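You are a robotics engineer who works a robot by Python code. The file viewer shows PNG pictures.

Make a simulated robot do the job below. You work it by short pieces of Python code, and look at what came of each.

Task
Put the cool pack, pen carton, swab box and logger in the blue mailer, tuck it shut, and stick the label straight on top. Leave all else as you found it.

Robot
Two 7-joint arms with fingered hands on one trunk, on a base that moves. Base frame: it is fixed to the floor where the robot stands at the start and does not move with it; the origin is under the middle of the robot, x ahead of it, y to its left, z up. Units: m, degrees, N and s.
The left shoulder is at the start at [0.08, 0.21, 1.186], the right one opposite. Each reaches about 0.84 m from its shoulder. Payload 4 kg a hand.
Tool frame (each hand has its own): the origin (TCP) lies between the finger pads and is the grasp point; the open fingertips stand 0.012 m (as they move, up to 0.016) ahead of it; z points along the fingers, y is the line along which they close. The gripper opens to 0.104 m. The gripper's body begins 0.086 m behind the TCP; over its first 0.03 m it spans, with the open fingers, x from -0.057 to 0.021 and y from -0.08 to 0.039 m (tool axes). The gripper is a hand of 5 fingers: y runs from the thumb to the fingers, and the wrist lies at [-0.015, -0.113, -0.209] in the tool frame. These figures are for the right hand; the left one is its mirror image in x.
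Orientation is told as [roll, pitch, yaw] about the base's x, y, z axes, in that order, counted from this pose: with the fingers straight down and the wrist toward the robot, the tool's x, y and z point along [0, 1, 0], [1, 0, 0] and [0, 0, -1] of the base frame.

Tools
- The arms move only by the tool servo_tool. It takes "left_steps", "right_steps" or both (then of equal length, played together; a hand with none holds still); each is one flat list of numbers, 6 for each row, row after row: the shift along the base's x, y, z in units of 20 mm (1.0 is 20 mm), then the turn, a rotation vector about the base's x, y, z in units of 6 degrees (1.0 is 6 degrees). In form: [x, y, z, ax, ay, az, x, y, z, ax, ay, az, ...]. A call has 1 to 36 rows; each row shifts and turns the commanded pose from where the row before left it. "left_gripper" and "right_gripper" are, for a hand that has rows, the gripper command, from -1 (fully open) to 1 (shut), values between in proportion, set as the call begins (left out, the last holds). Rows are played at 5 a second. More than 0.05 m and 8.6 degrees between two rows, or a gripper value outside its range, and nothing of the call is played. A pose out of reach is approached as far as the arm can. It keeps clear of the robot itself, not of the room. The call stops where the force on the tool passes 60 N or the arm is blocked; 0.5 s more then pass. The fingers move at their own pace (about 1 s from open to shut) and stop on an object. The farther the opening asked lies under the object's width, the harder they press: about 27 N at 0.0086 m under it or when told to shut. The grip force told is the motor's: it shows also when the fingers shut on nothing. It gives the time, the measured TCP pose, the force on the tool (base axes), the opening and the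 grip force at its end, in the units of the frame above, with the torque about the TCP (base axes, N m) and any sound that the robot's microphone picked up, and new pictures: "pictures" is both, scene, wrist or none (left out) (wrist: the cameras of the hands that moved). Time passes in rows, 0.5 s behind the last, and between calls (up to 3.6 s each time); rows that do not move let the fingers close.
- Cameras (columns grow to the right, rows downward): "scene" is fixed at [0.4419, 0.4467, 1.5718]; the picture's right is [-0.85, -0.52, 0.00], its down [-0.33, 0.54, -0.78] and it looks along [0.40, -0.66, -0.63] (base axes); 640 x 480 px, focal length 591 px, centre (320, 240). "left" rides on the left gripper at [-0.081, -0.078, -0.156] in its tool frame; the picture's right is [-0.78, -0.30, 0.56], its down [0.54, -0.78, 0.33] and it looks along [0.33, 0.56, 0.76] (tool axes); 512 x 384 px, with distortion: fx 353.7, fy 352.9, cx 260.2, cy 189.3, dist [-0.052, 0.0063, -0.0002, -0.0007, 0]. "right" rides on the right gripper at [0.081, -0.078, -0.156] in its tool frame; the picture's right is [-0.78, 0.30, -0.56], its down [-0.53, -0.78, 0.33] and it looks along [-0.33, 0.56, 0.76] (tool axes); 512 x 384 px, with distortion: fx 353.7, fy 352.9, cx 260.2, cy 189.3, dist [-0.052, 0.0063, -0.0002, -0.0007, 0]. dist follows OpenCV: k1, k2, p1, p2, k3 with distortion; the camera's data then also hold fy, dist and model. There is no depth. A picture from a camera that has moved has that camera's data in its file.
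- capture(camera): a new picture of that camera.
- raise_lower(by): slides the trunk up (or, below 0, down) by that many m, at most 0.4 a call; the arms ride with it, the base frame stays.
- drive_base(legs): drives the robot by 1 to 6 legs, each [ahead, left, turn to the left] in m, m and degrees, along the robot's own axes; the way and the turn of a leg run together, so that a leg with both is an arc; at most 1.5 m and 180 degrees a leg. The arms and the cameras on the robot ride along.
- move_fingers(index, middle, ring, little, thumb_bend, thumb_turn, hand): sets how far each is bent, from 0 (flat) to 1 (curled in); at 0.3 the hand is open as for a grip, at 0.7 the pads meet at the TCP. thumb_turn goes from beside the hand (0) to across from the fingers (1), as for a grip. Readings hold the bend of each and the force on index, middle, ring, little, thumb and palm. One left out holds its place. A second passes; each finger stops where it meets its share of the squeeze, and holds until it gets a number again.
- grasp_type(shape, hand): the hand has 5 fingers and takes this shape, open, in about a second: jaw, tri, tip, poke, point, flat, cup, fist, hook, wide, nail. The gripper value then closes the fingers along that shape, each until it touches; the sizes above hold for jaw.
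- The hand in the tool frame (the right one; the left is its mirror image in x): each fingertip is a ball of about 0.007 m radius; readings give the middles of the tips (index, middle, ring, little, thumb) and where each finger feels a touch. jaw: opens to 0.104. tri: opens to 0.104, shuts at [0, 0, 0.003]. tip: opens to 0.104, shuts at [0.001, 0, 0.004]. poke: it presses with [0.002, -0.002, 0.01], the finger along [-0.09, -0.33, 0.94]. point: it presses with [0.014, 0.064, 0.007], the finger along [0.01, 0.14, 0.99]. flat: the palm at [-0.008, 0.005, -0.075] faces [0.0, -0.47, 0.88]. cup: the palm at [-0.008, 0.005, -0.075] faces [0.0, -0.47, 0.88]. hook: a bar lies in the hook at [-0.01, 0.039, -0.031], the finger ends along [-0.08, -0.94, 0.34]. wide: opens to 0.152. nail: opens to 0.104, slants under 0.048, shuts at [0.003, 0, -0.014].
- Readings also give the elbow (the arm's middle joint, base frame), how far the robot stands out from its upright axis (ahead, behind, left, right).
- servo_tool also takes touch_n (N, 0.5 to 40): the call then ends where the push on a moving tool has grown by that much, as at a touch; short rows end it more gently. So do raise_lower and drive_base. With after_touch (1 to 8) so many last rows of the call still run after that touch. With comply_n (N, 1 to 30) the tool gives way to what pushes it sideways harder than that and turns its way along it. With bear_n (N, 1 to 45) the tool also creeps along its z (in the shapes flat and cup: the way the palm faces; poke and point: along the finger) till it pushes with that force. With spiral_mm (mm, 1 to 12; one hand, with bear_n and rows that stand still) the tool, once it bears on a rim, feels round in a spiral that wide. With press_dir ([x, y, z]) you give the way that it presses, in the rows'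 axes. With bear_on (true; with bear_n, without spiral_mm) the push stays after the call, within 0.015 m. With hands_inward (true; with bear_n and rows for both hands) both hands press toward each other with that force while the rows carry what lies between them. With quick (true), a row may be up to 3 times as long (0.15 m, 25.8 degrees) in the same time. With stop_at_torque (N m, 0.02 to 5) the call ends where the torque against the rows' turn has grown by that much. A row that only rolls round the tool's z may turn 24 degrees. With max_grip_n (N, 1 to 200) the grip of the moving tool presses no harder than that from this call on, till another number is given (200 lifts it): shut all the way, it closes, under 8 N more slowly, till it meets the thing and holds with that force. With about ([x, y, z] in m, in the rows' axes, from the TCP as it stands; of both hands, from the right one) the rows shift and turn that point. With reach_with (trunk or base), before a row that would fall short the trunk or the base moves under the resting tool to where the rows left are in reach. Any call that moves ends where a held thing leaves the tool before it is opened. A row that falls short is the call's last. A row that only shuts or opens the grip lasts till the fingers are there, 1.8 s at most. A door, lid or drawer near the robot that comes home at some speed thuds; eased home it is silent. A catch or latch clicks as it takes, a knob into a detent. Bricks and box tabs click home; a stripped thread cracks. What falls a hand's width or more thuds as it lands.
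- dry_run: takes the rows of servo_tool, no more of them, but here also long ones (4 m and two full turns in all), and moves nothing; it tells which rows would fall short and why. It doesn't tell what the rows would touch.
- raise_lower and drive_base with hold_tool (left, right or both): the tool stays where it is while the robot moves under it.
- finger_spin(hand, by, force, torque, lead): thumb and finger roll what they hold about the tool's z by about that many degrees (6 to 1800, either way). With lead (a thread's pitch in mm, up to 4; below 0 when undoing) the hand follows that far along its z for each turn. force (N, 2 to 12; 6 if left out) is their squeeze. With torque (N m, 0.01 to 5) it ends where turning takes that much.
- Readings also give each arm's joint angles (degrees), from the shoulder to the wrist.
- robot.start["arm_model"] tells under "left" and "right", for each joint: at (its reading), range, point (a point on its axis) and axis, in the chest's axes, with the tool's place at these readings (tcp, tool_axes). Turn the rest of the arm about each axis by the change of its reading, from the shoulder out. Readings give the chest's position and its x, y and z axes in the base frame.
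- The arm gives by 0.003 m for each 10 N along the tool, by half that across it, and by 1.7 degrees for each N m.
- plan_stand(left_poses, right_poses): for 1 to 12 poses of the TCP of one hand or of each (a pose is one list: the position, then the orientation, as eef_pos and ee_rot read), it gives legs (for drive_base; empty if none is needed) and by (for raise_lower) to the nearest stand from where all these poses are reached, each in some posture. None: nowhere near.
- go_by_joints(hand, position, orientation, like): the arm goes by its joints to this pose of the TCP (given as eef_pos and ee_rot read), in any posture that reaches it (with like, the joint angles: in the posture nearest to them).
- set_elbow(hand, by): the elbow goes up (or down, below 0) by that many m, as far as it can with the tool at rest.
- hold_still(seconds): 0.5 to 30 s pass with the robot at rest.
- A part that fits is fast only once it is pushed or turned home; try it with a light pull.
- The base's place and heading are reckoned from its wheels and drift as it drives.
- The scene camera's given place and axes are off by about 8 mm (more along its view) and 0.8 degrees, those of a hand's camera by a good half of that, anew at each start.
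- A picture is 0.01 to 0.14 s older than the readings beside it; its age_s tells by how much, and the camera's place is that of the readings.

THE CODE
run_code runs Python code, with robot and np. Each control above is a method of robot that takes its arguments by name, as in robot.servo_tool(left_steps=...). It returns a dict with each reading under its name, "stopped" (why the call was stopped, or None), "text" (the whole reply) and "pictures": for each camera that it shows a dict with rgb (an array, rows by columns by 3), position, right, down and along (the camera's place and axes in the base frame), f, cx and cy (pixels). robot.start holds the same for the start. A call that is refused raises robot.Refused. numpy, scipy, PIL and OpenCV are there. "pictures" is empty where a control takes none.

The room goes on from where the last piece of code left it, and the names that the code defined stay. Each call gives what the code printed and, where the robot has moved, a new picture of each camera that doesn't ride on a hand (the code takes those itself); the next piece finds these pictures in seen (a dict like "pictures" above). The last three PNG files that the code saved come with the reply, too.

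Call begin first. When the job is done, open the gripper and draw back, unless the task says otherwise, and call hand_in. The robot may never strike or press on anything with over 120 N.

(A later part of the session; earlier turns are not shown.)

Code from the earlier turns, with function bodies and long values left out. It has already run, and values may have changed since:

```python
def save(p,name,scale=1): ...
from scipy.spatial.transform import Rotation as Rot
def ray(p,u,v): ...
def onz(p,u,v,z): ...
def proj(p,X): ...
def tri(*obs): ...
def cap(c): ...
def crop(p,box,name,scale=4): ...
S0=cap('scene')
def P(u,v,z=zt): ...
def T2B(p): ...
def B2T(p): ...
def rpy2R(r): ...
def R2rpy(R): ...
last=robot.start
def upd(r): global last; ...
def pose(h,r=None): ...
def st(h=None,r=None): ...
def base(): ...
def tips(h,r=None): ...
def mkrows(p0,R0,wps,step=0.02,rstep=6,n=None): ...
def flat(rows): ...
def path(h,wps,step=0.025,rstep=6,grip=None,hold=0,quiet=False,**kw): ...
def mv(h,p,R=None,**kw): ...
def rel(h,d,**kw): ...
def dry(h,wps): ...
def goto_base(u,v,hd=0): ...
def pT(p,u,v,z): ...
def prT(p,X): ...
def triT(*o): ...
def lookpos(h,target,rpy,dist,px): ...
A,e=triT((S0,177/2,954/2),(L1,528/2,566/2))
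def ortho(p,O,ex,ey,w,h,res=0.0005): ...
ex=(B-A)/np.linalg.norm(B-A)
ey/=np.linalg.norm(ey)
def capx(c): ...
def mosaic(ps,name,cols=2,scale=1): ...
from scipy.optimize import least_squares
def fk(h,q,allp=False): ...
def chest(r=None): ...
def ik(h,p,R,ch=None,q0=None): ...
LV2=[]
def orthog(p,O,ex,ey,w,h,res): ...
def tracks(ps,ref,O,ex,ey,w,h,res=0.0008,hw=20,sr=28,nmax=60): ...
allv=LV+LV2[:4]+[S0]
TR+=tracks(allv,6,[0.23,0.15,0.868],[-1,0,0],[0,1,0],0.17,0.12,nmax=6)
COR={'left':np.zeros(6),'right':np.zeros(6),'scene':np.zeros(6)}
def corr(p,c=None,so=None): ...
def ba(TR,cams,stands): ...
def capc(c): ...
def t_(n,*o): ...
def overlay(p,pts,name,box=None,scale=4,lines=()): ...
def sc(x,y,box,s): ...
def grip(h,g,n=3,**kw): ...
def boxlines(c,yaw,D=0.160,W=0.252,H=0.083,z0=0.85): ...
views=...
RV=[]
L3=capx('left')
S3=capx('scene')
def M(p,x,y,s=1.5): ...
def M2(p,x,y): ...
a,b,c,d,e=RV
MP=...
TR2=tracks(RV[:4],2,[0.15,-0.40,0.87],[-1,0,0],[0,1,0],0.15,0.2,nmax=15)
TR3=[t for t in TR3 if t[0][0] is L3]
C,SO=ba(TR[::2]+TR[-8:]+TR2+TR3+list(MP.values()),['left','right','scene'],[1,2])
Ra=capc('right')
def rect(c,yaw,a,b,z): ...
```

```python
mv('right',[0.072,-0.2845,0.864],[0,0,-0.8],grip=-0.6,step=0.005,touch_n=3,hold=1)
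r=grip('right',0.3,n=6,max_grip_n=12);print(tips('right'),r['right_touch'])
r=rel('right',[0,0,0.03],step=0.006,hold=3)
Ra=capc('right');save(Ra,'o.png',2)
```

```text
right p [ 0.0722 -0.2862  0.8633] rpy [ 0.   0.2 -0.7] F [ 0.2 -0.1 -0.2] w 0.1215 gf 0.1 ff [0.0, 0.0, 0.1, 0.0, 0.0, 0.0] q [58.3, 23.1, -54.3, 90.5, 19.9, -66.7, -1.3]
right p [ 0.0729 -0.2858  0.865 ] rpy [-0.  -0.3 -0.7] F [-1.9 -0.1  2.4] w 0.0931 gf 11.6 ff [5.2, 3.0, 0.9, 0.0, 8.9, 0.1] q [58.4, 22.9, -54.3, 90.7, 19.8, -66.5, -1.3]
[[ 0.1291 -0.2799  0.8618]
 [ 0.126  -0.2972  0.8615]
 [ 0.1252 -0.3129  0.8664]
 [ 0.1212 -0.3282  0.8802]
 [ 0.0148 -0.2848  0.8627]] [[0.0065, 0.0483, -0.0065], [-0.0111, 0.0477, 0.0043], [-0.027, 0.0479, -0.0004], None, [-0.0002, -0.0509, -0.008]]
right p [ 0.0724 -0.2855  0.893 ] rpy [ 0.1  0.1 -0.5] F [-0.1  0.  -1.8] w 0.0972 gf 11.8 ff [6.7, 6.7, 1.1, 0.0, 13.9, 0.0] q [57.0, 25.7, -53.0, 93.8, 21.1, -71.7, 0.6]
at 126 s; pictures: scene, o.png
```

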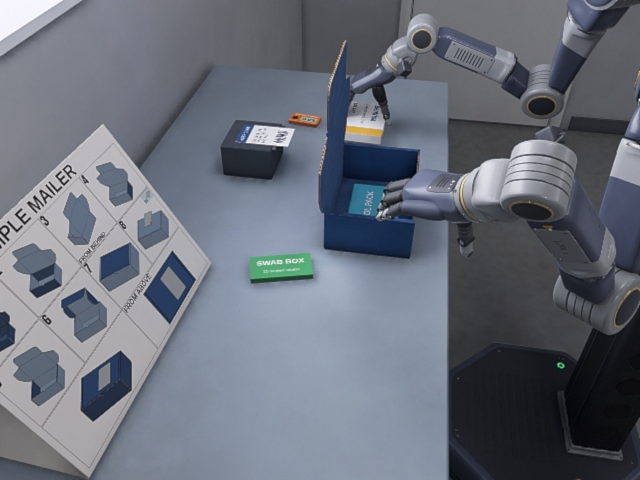

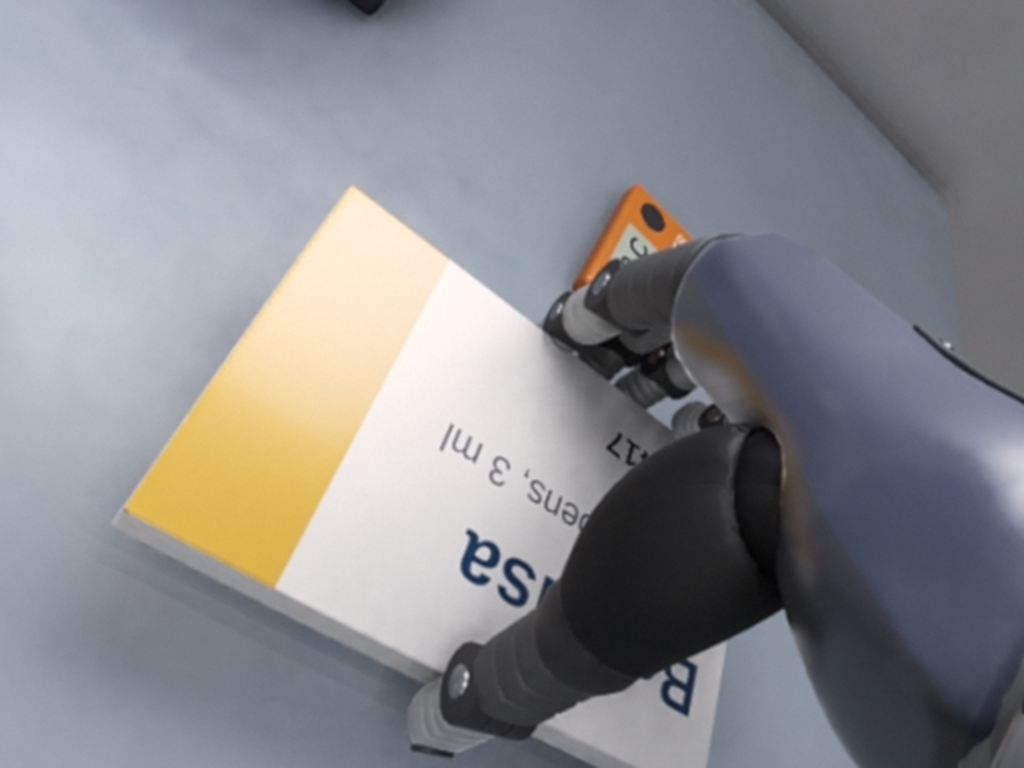

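```python
Sa=capc('scene');crop(Sa,(320,70,440,170),'o.png',8)
def fitpose(obs,x0):
    def f(x):
        R=Rot.from_rotvec(x[3:]).as_matrix()
        return np.concatenate([prT(p,x[:3]+R@np.array(X))-[u,v] for X,(p,u,v) in obs])
    s=least_squares(f,x0,x_scale=0.01);return s.x[:3],Rot.from_rotvec(s.x[3:]).as_euler('xyz',degrees=True),s.fun.round(1)
print(fitpose([((-0.05,0.082,0),M2(Ra,125,509)),((0.05,0.082,0),M2(Ra,353,186)),((-0.05,0.082,-0.022),M2(Ra,112,526)),((0.05,0.049,0),M2(Ra,449,260)),((-0.05,0.049,0),M2(Ra,275,588))],[0.07,-0.287,0.9,0,0,0]))
print(tips('right'),last['right_touch'])
```

```text
(array([ 0.0715, -0.2869,  0.8998]), array([ 2.0955, -0.447 , -1.9762]), array([ 0.2,  0.1, -0.1, -0. , -0.2,  0.2,  0.3,  0. , -0.2, -0.3]))
[[ 0.1254 -0.2797  0.8901]
 [ 0.1255 -0.2966  0.8891]
 [ 0.1264 -0.3127  0.8927]
 [ 0.1184 -0.328   0.9062]
 [ 0.0143 -0.2847  0.8911]] [[0.0067, 0.0481, -0.0069], [-0.011, 0.0476, 0.0033], [-0.0269, 0.0486, 0.0002], None, [-0.0004, -0.0508, -0.005]]
at 126 s; pictures: o.png
```

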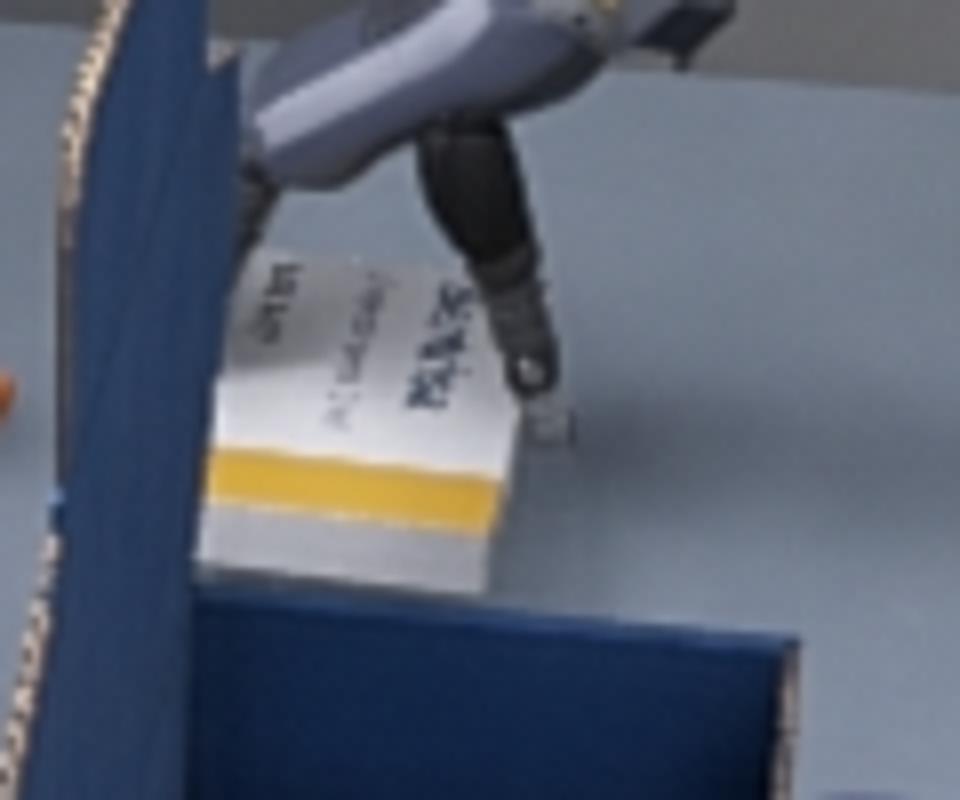

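```python
print(ik('right',[0.012,0.024,0.98],[0,0,1]),ik('right',[0.016,0.024,0.885],[0,0,1]))
path('right',[([0.03,-0.29,0.98],[0,0,0]),([0.0,-0.22,0.985],[0,0,1]),([0.0,0.0,0.985],[0,0,1.3]),([0.012,0.024,0.97],[0,0,1.3])],step=0.018,hold=2)
La=capc('left');Ra=capc('right');BOX=boxlines((0.0155,0.021),0.7,H=0.085)
mosaic([overlay(La,[],None,None,1.5,BOX),overlay(Ra,[],None,None,1.5,BOX)],'m.png')
```

```text
(array([   4.,   39.,  -56.,  102.,    3., -100.,   52.]), 0.0) (array([  9.,  28., -62.,  93.,  -5., -84.,  53.]), 0.0)
right p [0.0113 0.0266 0.972 ] rpy [-0.2  0.   0.7] F [-0.1  0.2 -1.6] w 0.0948 gf 12.0 ff [6.3, 6.0, 1.7, 0.0, 13.1, 0.0] q [5.5, 39.1, -59.1, 101.7, 3.7, -99.5, 54.6]
at 132 s; pictures: scene, m.png
```

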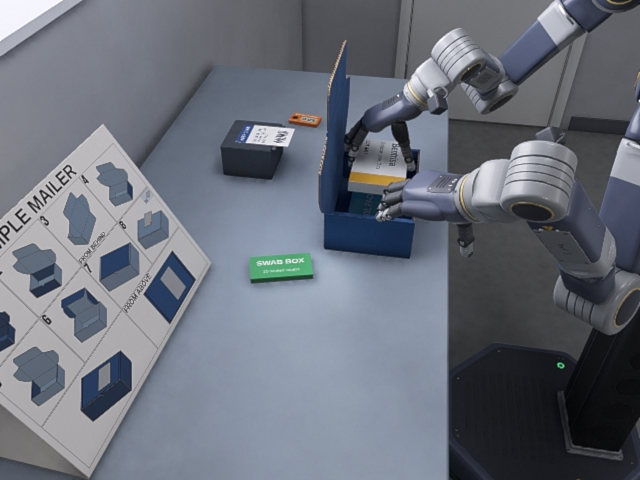

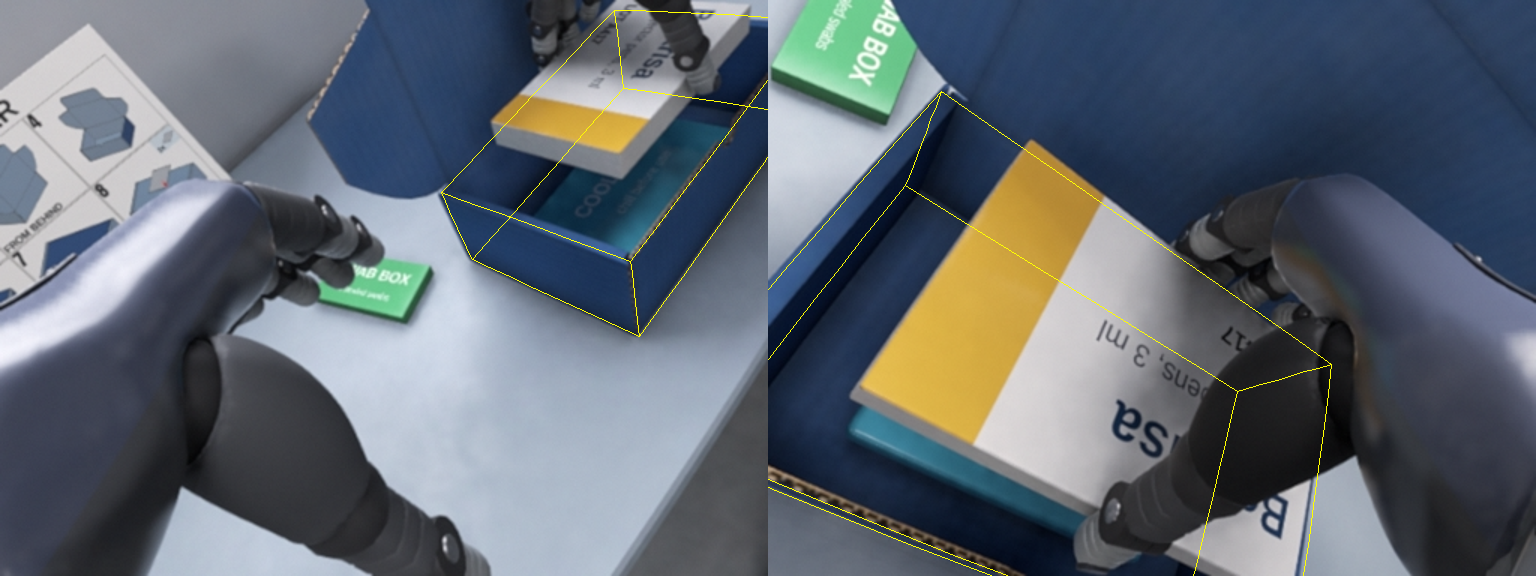

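```python
r=path('right',[([0.016,0.023,0.95],[0,0,1.3]),([0.016,0.023,0.874],[0,0,1.3])],step=0.004,touch_n=3.5);print(tips('right'))
La=capc('left');Ra=capc('right');mosaic([La,Ra],'m.png',2,1.5)
```

```text
right p [0.0161 0.0214 0.8835] rpy [-0.3  0.1  1.3] F [0.2 0.6 0.1] w 0.0952 gf 12.4 ff [5.4, 5.9, 1.7, 0.1, 12.7, 0.0] q [11.4, 28.9, -65.3, 93.8, -3.5, -84.0, 54.4]
STOPPED stopped in row 24 (right hand): the force on the tool changed by as much as was asked; the commanded pose now lies on the row's line, as far along as the tool got
[[ 0.0689  0.028   0.8796]
 [ 0.0683  0.012   0.8791]
 [ 0.0696 -0.0041  0.8834]
 [ 0.0635 -0.0195  0.897 ]
 [-0.0433  0.0206  0.881 ]]
at 137 s; pictures: scene, m.png
```

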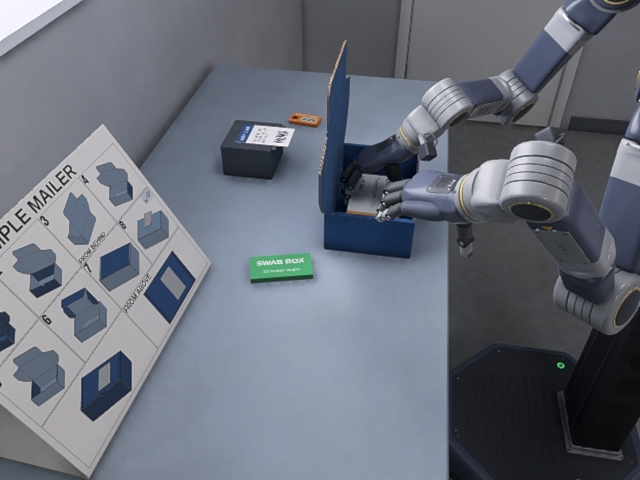

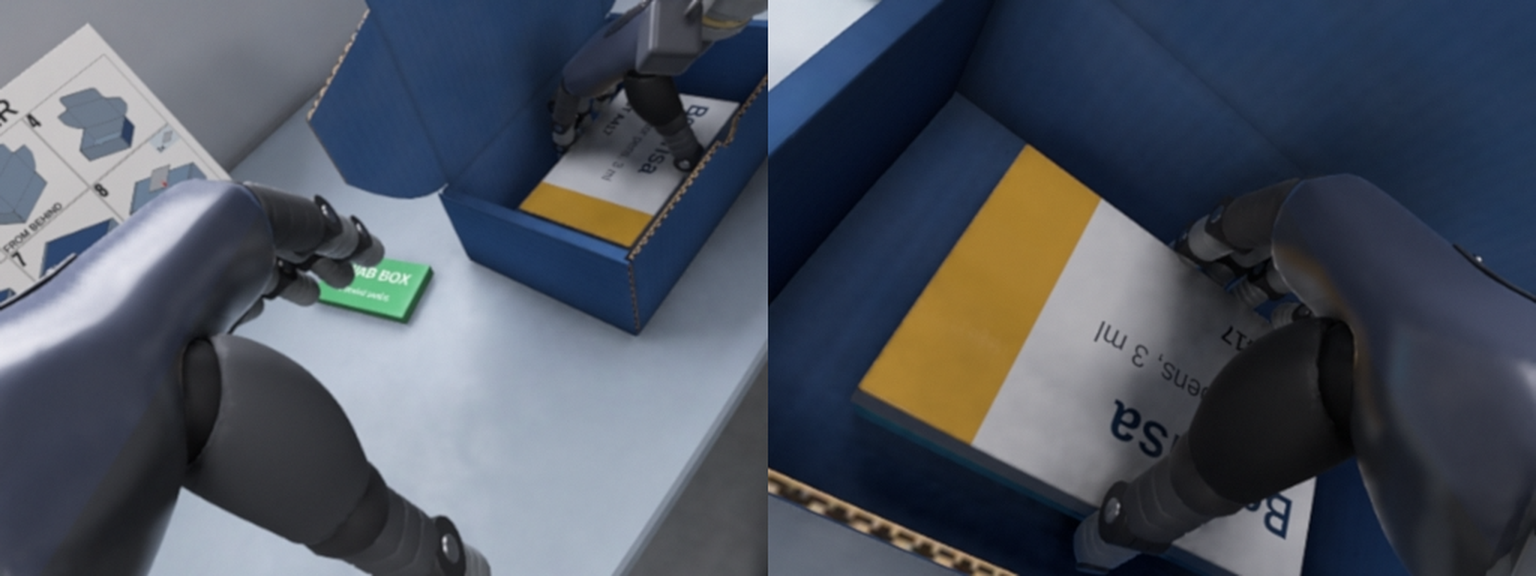

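```python
grip('right',-0.45,n=4);print(tips('right'))
path('right',[([0.014,0.0215,0.888],[0,0,1.3]),([0.014,0.0215,0.915],[0,0,1.3])],step=0.004,touch_n=3)
path('right',[([0.011,0.02,0.96],[0,0,1]),([-0.01,0.0,1.0],[0,0,1]),([-0.05,-0.22,1.05],[10,-10,40])],step=0.018)
upd(robot.grasp_type(shape='jaw',hand='left'))
print(ik('left',[0.158,0.221,0.862],[0,0,-72.6]))
path('left',[([0.02,0.35,0.98],[0,0,-55]),([0.15,0.32,0.93],[0,0,-72.6]),([0.156,0.24,0.90],[0,0,-72.6])],step=0.018,grip=-0.6,hold=2)
La=capc('left');Ra=capc('right')
mosaic([overlay(La,tips('left'),None,None,1.5,rect((0.158,0.221),17.4,0.11,0.058,0.863)),overlay(Ra,[],None,None,1.5)],'m.png')
```

```text
right p [0.0143 0.0213 0.8815] rpy [-0.3  0.   1.1] F [-0.4 -0.8  0.4] w 0.1098 gf 0.0 ff [0.1, 0.0, 0.0, 0.0, 0.0, 0.0] q [11.6, 28.7, -65.4, 93.9, -3.8, -83.7, 54.4]
[[ 0.0755  0.0288  0.8797]
 [ 0.0766  0.012   0.8787]
 [ 0.0769 -0.0048  0.8836]
 [ 0.075  -0.0205  0.9031]
 [-0.0486  0.0207  0.8809]]
right p [0.0152 0.021  0.917 ] rpy [0.2 0.1 1.8] F [-0.   0.2 -1.4] w 0.1105 gf 0.1 ff [0.0, 0.0, 0.0, 0.1, 0.0, 0.0] q [10.3, 31.6, -62.8, 97.9, -0.7, -89.0, 52.7]
right p [-0.05   -0.2227  1.048 ] rpy [10.  -9.9 39.8] F [-0.5  0.9 -0.3] w 0.1105 gf 0.0 ff [0.2, 0.0, 0.1, 0.1, 0.1, 0.1] q [64.9, 30.9, -38.4, 114.8, 69.3, -103.6, -24.9]
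(array([ 23.,  53., -31.,  37.,  61., -79., -81.]), 0.0)
left p [0.1564 0.2394 0.8994] rpy [  0.    0.1 -72.4] F [0.2 0.1 0.5] w 0.0844 gf 0.0 ff [0.1, 0.0, 0.0, 0.0, 0.1, 0.0] q [28.9, 56.0, -40.0, 43.4, 68.1, -82.3, -76.8]
at 152 s; pictures: scene, m.png
```

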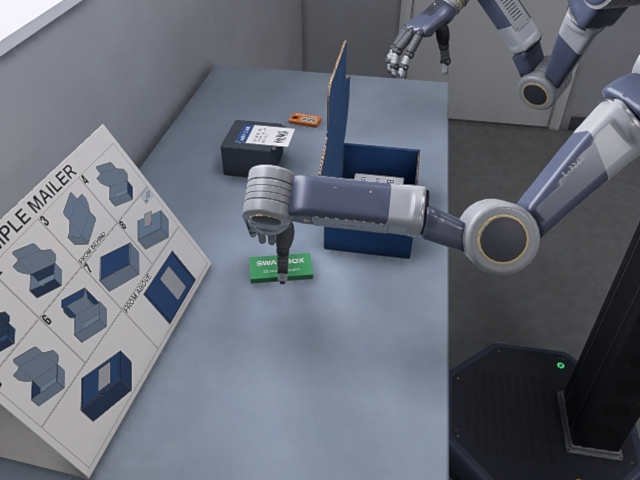

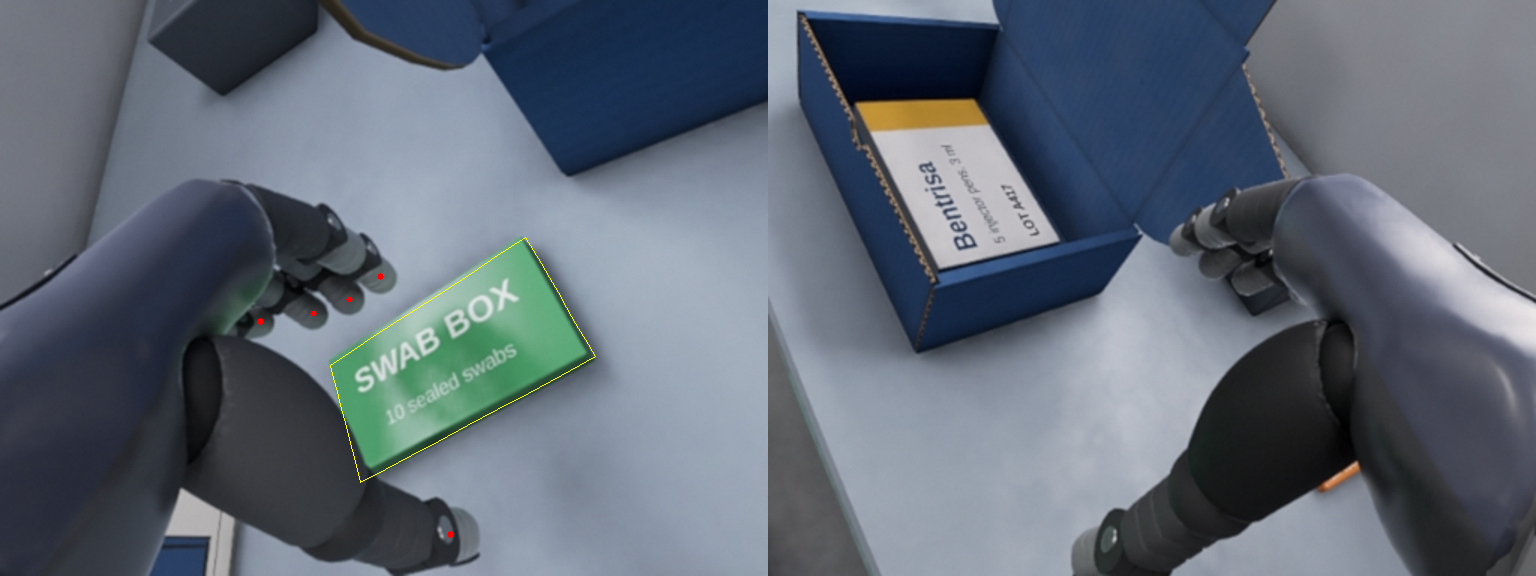

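```python
mv('left',[0.155,0.2185,0.882],[0,0,-72.6],step=0.006,touch_n=3)
mv('left',[0.155,0.2185,0.858],[0,0,-72.6],step=0.002,touch_n=3);print(tips('left'))
rel('left',[0,0,0.002],quiet=True)
r=grip('left',0.6,n=6,max_grip_n=9);print(tips('left'),r['left_touch'])
path('left',[(pose('left')[0]+[0,0,0.015],None),([0.15,0.25,0.895],None)],step=0.006,hold=2)
La=capc('left');save(La,'o.png',2)
```

```text
left p [0.1544 0.2187 0.8825] rpy [  0.    0.1 -72.5] F [-0.5  0.1  0.4] w 0.0844 gf 0.0 ff [0.0, 0.1, 0.0, 0.0, 0.0, 0.1] q [27.0, 54.0, -40.2, 43.5, 67.2, -79.6, -76.3]
left p [0.156  0.2187 0.8623] rpy [ -0.3  -0.3 -72.8] F [0.6 0.4 0.4] w 0.0845 gf 0.0 ff [0.0, 0.6, 0.0, 0.0, 0.0, 0.1] q [25.6, 53.6, -39.5, 39.1, 67.7, -77.5, -79.9]
STOPPED stopped in row 13 (left hand): the force on the tool changed by as much as was asked; the commanded pose now lies on the row's line, as far along as the tool got
[[0.1644 0.1708 0.8587]
 [0.1804 0.1753 0.8581]
 [0.1966 0.1792 0.8623]
 [0.2116 0.1837 0.8774]
 [0.1412 0.2663 0.8597]]
left p [0.1543 0.217  0.8622] rpy [ -0.3  -0.2 -72.8] F [ 0.6 -0.4  0.4] w 0.051 gf 9.4 ff [4.6, 3.3, 1.3, 0.0, 9.2, 0.0] q [25.7, 53.6, -39.6, 39.6, 67.5, -77.7, -79.4]
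[[0.1571 0.185  0.8583]
 [0.1737 0.1902 0.8583]
 [0.1897 0.1955 0.8623]
 [0.2037 0.2028 0.8737]
 [0.1424 0.2506 0.8584]] [[-0.0056, 0.0268, 0.0041], [0.0114, 0.026, 0.0045], [0.0267, 0.026, 0.0016], None, [-0.0003, -0.0315, 0.0029]]
left p [0.152  0.2502 0.8966] rpy [ -0.3  -0.3 -72.8] F [-0.2 -0.6 -0.2] w 0.0504 gf 9.1 ff [3.7, 3.1, 1.3, 0.1, 8.3, 0.0] q [29.8, 55.5, -38.5, 42.8, 67.4, -83.4, -79.0]
at 162 s; pictures: scene, o.png
```

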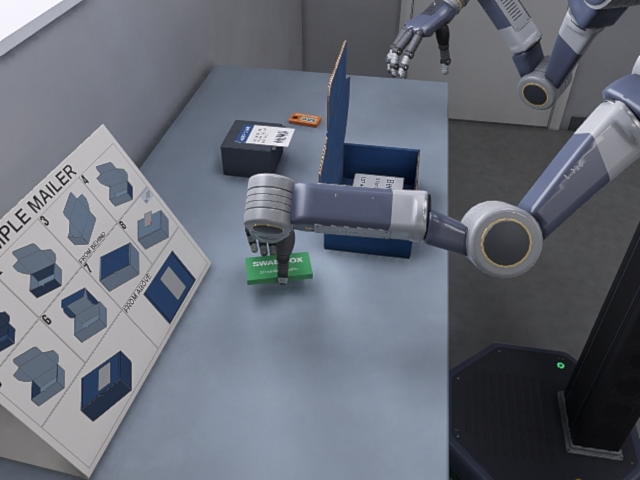

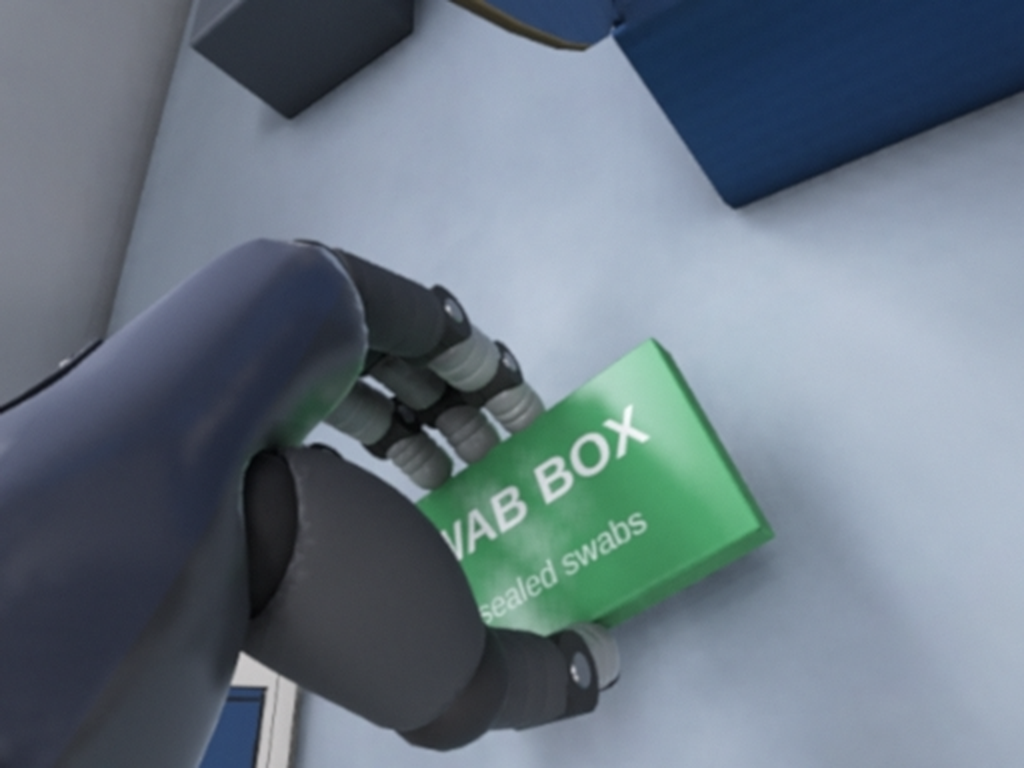

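```python
path('left',[([0.145,0.32,0.94],[0,0,-72]),([0.0,0.32,0.985],[0,0,-40]),([-0.01,0.16,0.985],[0,0,0.7]),([0.016,0.05,0.97],[0,0,0.7])],step=0.018,hold=1)
mv('left',[0.017,0.05,0.895],[0,0,0.7],step=0.004,touch_n=3)
La=capc('left');Ra=capc('right');mosaic([La,Ra],'m.png',2,1.5)
```

```text
left p [0.0152 0.0497 0.9706] rpy [0.  0.1 0.6] F [ 0.2  0.3 -0.1] w 0.0509 gf 8.9 ff [4.7, 3.6, 0.8, 0.1, 9.0, 0.0] q [12.8, 31.8, -54.6, 107.0, 0.5, -98.6, 44.9]
left p [0.0186 0.0486 0.9021] rpy [0.  0.1 0.6] F [-0.3  0.3  0.1] w 0.0513 gf 9.1 ff [4.6, 3.4, 0.9, 0.0, 8.8, 0.0] q [16.7, 22.1, -58.1, 100.8, -6.5, -85.4, 43.8]
STOPPED stopped in row 19 (left hand): the force on the tool changed by as much as was asked; the commanded pose now lies on the row's line, as far along as the tool got
at 173 s; pictures: scene, m.png
```

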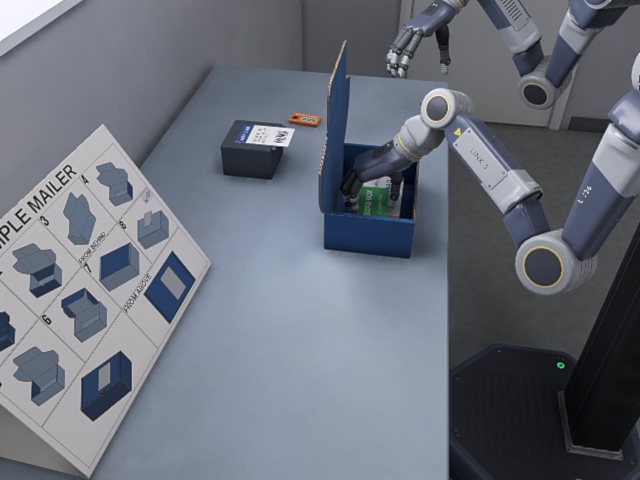

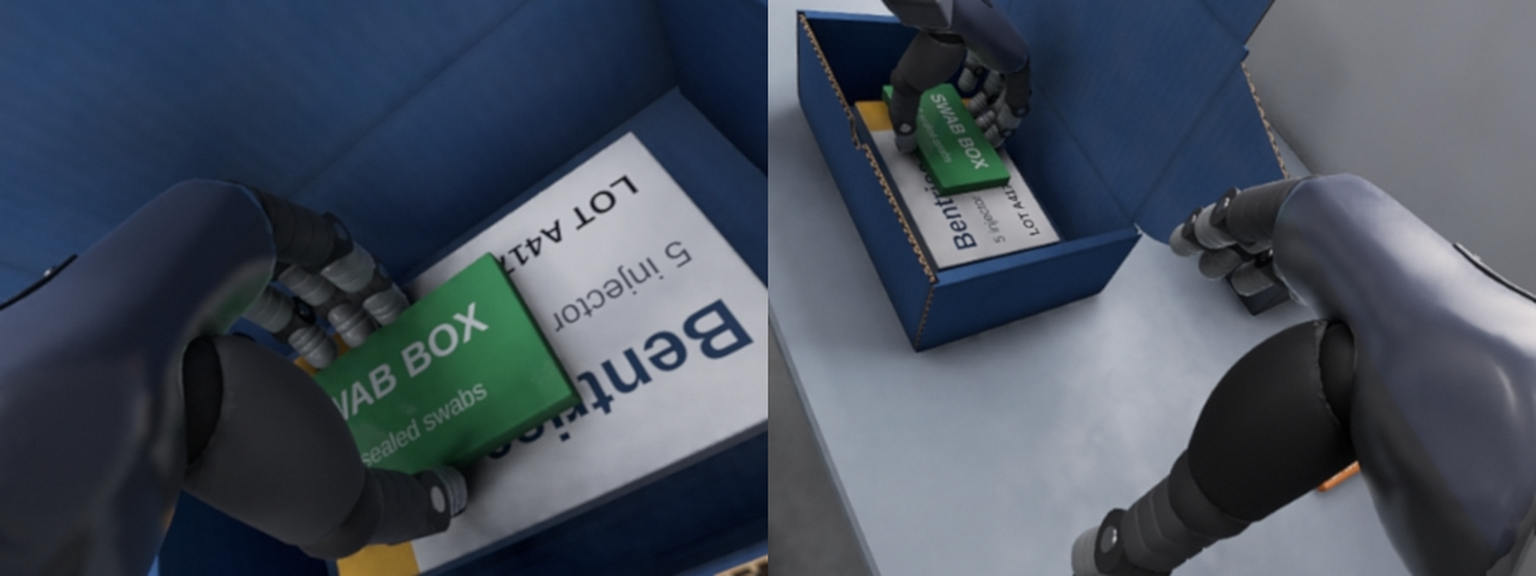

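```python
rel('left',[0,0,0.001],quiet=True)
grip('left',-0.42,n=4)
path('left',[([0.016,0.049,0.93],[0,0,0.7])],step=0.005,touch_n=3)
path('left',[([0.01,0.05,0.97],[0,0,0.7]),([-0.02,0.10,1.0],[0,0,0]),([-0.07,0.25,1.04],[-15,-10,-35])],step=0.02)
RVc=[corr(p) for p in RV]
ims=[ortho(p,[0.29,-0.28,0.862],[0,-1,0],[-1,0,0],0.12,0.12,0.0003) for p in RVc[:4]]
mosaic(ims,'m.png',4)
```

```text
left p [0.0181 0.0496 0.9025] rpy [0.  0.2 0.6] F [ 0.1 -0.   0.4] w 0.0766 gf 0.0 ff [0.0, 0.0, 0.0, 0.0, 0.1, 0.0] q [16.8, 22.1, -58.1, 100.9, -6.4, -85.5, 43.7]
left p [0.014  0.0498 0.9292] rpy [0.  0.2 1.1] F [-1.2 -0.1 -0.1] w 0.0766 gf 0.0 ff [0.0, 0.1, 0.0, 0.0, 0.0, 0.0] q [14.8, 25.0, -56.3, 103.9, -4.7, -90.9, 44.1]
left p [-0.0689  0.2503  1.0417] rpy [-14.8 -10.5 -35. ] F [-0.1  0.1 -0.1] w 0.0766 gf 0.0 ff [0.0, 0.1, 0.0, 0.1, 0.1, 0.1] q [62.5, 23.5, -28.7, 117.2, 67.1, -109.3, -24.9]
at 181 s; pictures: scene, m.png
```

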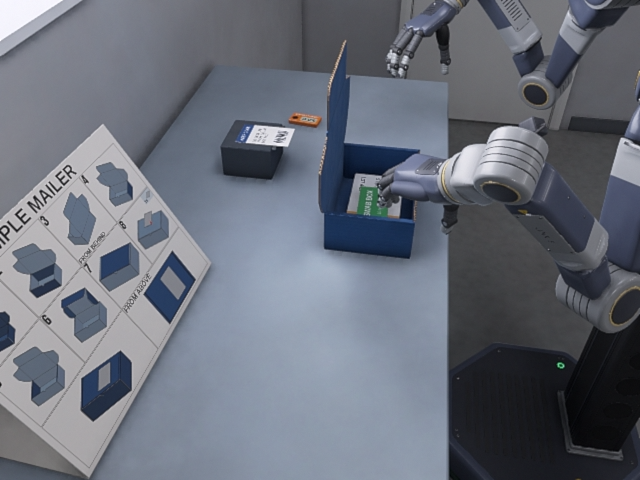

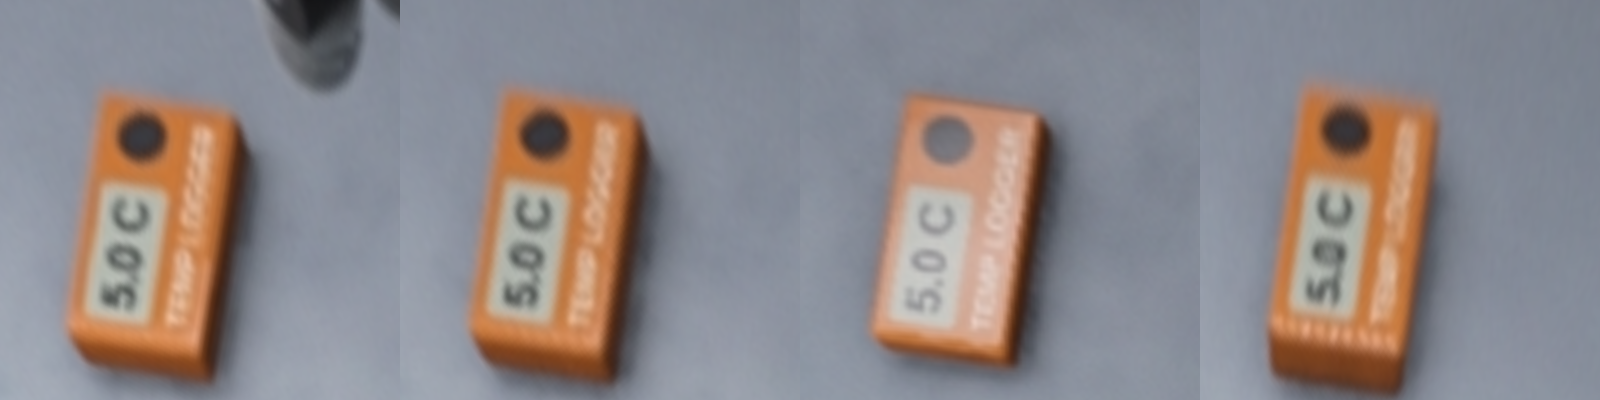

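```python
print(ik('right',[0.2245,-0.324,0.862],[0,0,-8.2]))
upd(robot.grasp_type(shape='tri',hand='right'))
path('right',[([0.02,-0.32,1.0],[0,0,10]),([0.2245,-0.324,0.93],[0,0,-8.2]),([0.2245,-0.324,0.895],[0,0,-8.2])],grip=-0.85,hold=2)
print(tips('right'))
Ra=capc('right');overlay(Ra,tips('right'),'o.png',None,2,rect((0.2243,-0.3264),-8.2,0.071,0.04,0.862));
```

```text
(array([ 32.,  51., -45.,  47.,  28., -51.,   9.]), 0.0)
right p [ 0.2246 -0.3233  0.8961] rpy [-0.1 -0.1 -8.2] F [-0.2  0.6  0.1] w 0.0961 gf 0.0 ff [0.0, 0.1, 0.0, 0.0, 0.1, 0.0] q [32.0, 50.9, -40.6, 52.5, 25.4, -57.9, 8.5]
[[ 0.2799 -0.3217  0.8925]
 [ 0.2777 -0.34    0.8932]
 [ 0.2133 -0.3463  0.9515]
 [ 0.2111 -0.358   0.9579]
 [ 0.1696 -0.3153  0.8923]]
at 187 s; pictures: scene, o.png
```

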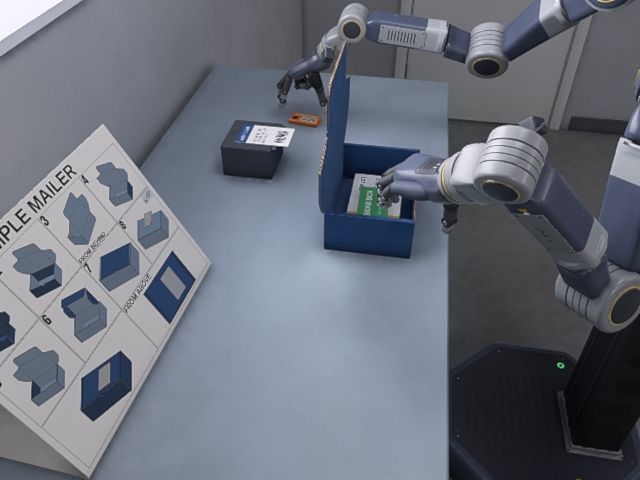

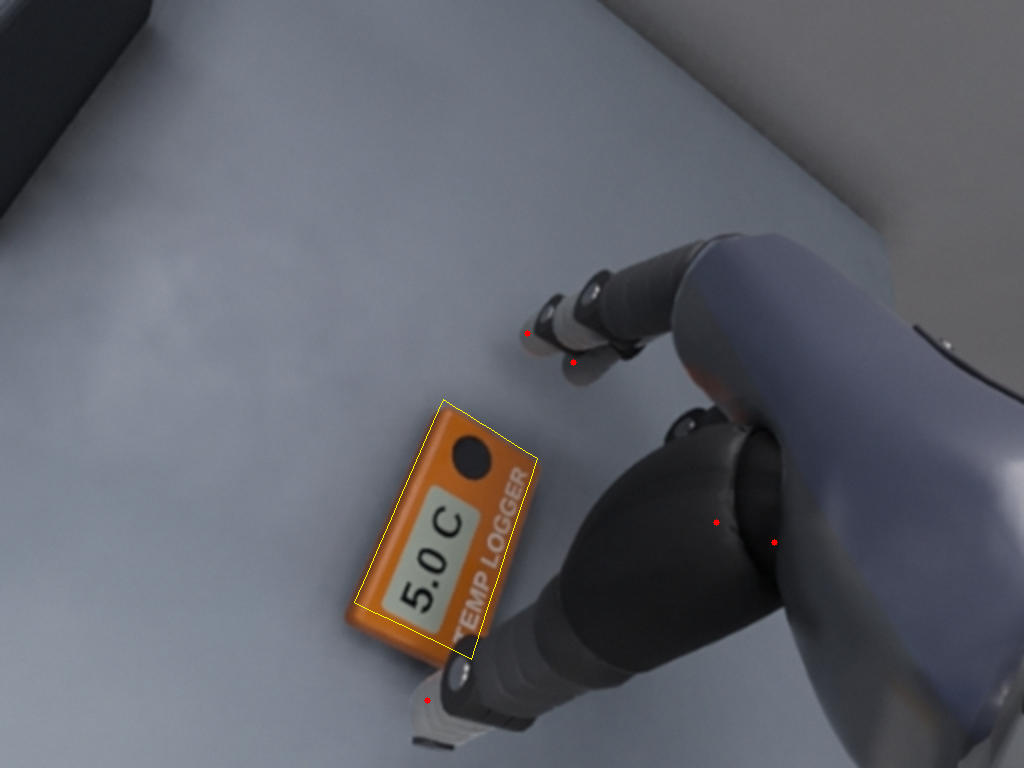

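```python
mv('right',[0.2235,-0.324,0.857],[0,0,-8.2],step=0.0025,touch_n=3);print(tips('right'))
rel('right',[0,0,0.001],quiet=True)
r=grip('right',0.6,n=6,max_grip_n=9);print(tips('right'),r['right_touch'])
rel('right',[0,0,0.035],step=0.006,hold=2)
Ra=capc('right');save(Ra,'o.png',2)
```

```text
right p [ 0.2243 -0.3245  0.8616] rpy [-0.1 -0.5 -8.4] F [-0.1  0.2  2.3] w 0.0958 gf 0.0 ff [0.0, 1.9, 0.0, 0.0, 0.1, 0.1] q [30.9, 49.0, -40.4, 47.9, 24.6, -51.8, 7.5]
STOPPED stopped in row 16 (right hand): the force on the tool changed by as much as was asked; the commanded pose now lies on the row's line, as far along as the tool got
[[ 0.2797 -0.3231  0.8584]
 [ 0.2774 -0.3413  0.8591]
 [ 0.2126 -0.3473  0.917 ]
 [ 0.2103 -0.359   0.9234]
 [ 0.1694 -0.3163  0.8574]]
right p [ 0.2252 -0.3248  0.8622] rpy [-0.3 -0.3 -8.3] F [-0.8  0.5  1.8] w 0.0711 gf 9.3 ff [4.2, 6.7, 0.0, 0.0, 9.0, 0.1] q [30.7, 49.2, -40.5, 47.9, 24.5, -52.3, 7.7]
[[ 0.269  -0.3218  0.8584]
 [ 0.2671 -0.3404  0.8584]
 [ 0.2144 -0.3484  0.9254]
 [ 0.2124 -0.3593  0.9314]
 [ 0.1841 -0.319   0.8591]] [[0.0101, 0.038, 0.004], [-0.0096, 0.0395, 0.0054], None, None, [0.0001, -0.0365, 0.0029]]
right p [ 0.2233 -0.3251  0.8966] rpy [-0.1  0.2 -8.3] F [ 0.3 -0.2  0.2] w 0.0712 gf 9.3 ff [4.3, 4.6, 0.0, 0.0, 8.9, 0.0] q [31.6, 50.9, -39.7, 52.3, 24.7, -58.2, 8.1]
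at 195 s; pictures: scene, o.png
```

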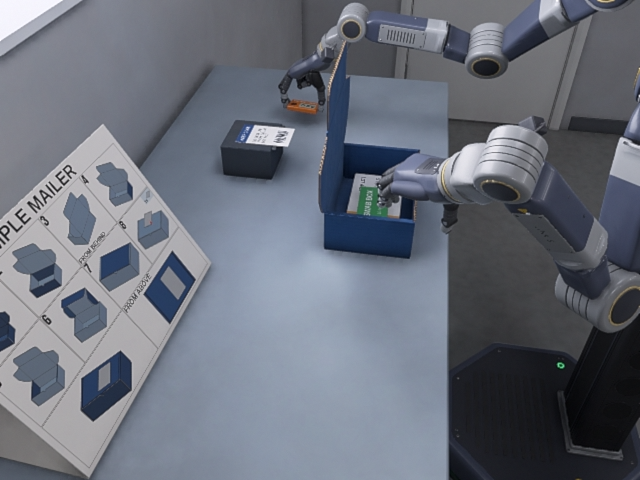

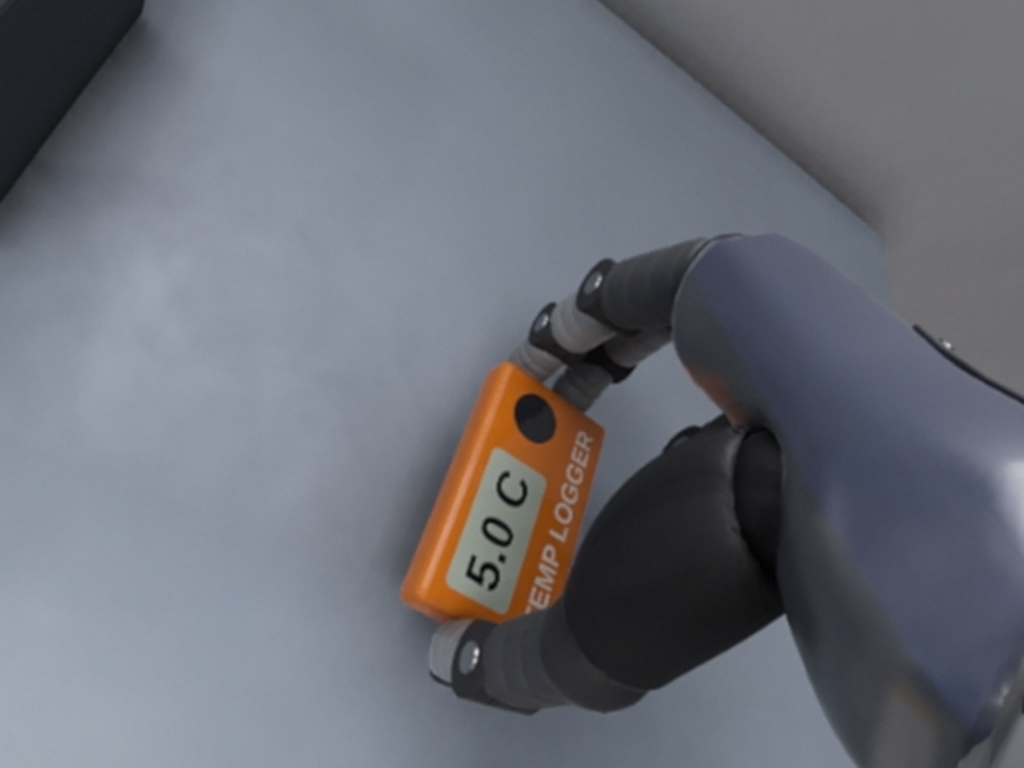

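```python
path('right',[([0.02,-0.32,0.985],[0,0,0]),([0.0,-0.22,0.985],[0,0,0.7]),([0.0,-0.08,0.985],[0,0,0.7]),([0.014,-0.029,0.96],[0,0,0.7])],step=0.02,hold=1)
mv('right',[0.015,-0.029,0.896],[0,0,0.7],step=0.004,touch_n=3)
La=capc('left');Ra=capc('right');mosaic([La,Ra],'m.png',2,1.5)
```

```text
right p [ 0.0147 -0.0268  0.9616] rpy [0.2 0.2 0.7] F [ 0.7 -0.2 -0.3] w 0.0704 gf 8.9 ff [4.5, 4.6, 0.0, 0.1, 9.0, 0.1] q [15.7, 31.1, -57.5, 106.7, 1.5, -95.7, 44.1]
right p [ 0.0169 -0.0282  0.9001] rpy [-0.2 -0.5  0.7] F [-0.3  0.6  1. ] w 0.0699 gf 9.2 ff [4.3, 5.0, 0.1, 0.0, 8.5, 0.0] q [21.1, 22.4, -62.8, 101.5, -5.3, -83.9, 43.1]
STOPPED stopped in row 17 (right hand): the force on the tool changed by as much as was asked; the commanded pose now lies on the row's line, as far along as the tool got
at 205 s; pictures: scene, m.png
```

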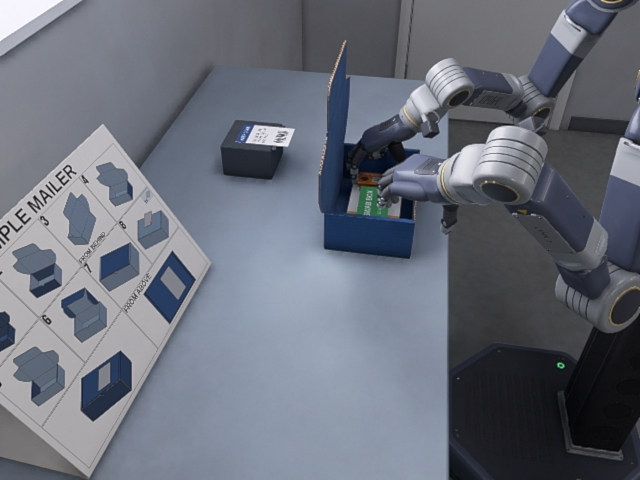

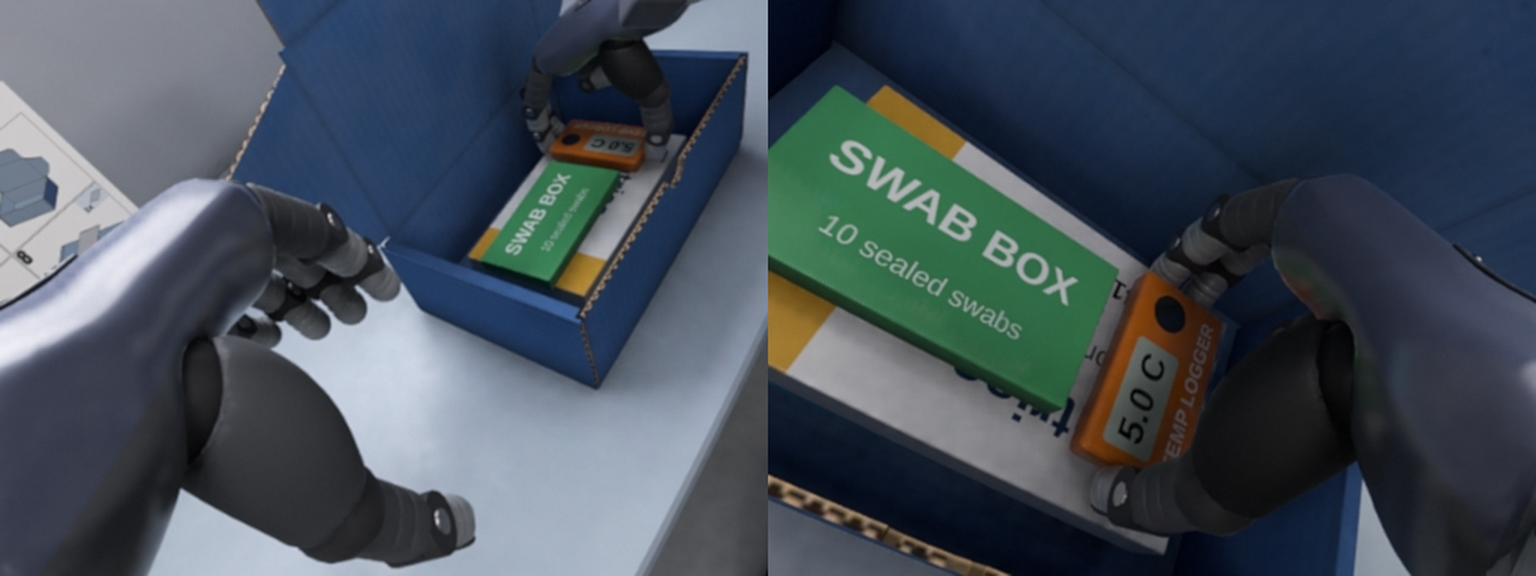

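```python
rel('right',[0,0,0.0015],quiet=True)
grip('right',-0.72,n=4)
path('right',[([0.016,-0.028,0.93],[0,0,0.7])],step=0.005,touch_n=3)
path('right',[([0.01,-0.03,0.97],[0,0,0.7]),([-0.02,-0.08,1.0],[0,0,0]),([-0.08,-0.22,1.06],[15,-10,35])],step=0.02)
upd(robot.grasp_type(shape='jaw',hand='right'))
La0=capc('left');Ra0=capc('right')
for h,s in [('left',1),('right',-1)]:
    rp=[-15*s,-35,-25*s];p=lookpos(h,[0.095,0.021,1.05],rp,0.46,(260+90*s,140));print(p,ik(h,p,rp))
mosaic([La0,Ra0],'m.png',2,1.5)
```

```text
right p [ 0.0156 -0.0293  0.9014] rpy [-0.2 -0.3  0.7] F [0.1 0.1 0.5] w 0.089 gf 0.0 ff [0.0, 0.0, 0.0, 0.0, 0.0, 0.1] q [21.1, 22.5, -62.7, 101.7, -5.1, -84.1, 42.9]
right p [ 0.0156 -0.0295  0.9305] rpy [-0.2  0.2  0.7] F [-0.2 -1.1 -0.7] w 0.089 gf 0.0 ff [0.0, 0.1, 0.0, 0.0, 0.0, 0.0] q [18.1, 26.7, -60.0, 104.2, -1.9, -90.1, 43.3]
right p [-0.0781 -0.2213  1.0596] rpy [ 14.9 -10.2  34.8] F [ 0.1 -0.3 -0.1] w 0.089 gf 0.1 ff [0.1, 0.1, 0.0, 0.0, 0.0, 0.0] q [68.0, 28.1, -35.5, 119.4, 72.3, -108.0, -18.9]
[-0.0977  0.2339  1.1087] (array([  72.,    8.,  -18.,  132.,   82., -102.,  -29.]), 0.0)
[-0.098  -0.1914  1.1088] (array([ 77.,   6., -27., 135.,  79., -99., -28.]), 0.0)
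at 213 s; pictures: scene, m.png
```

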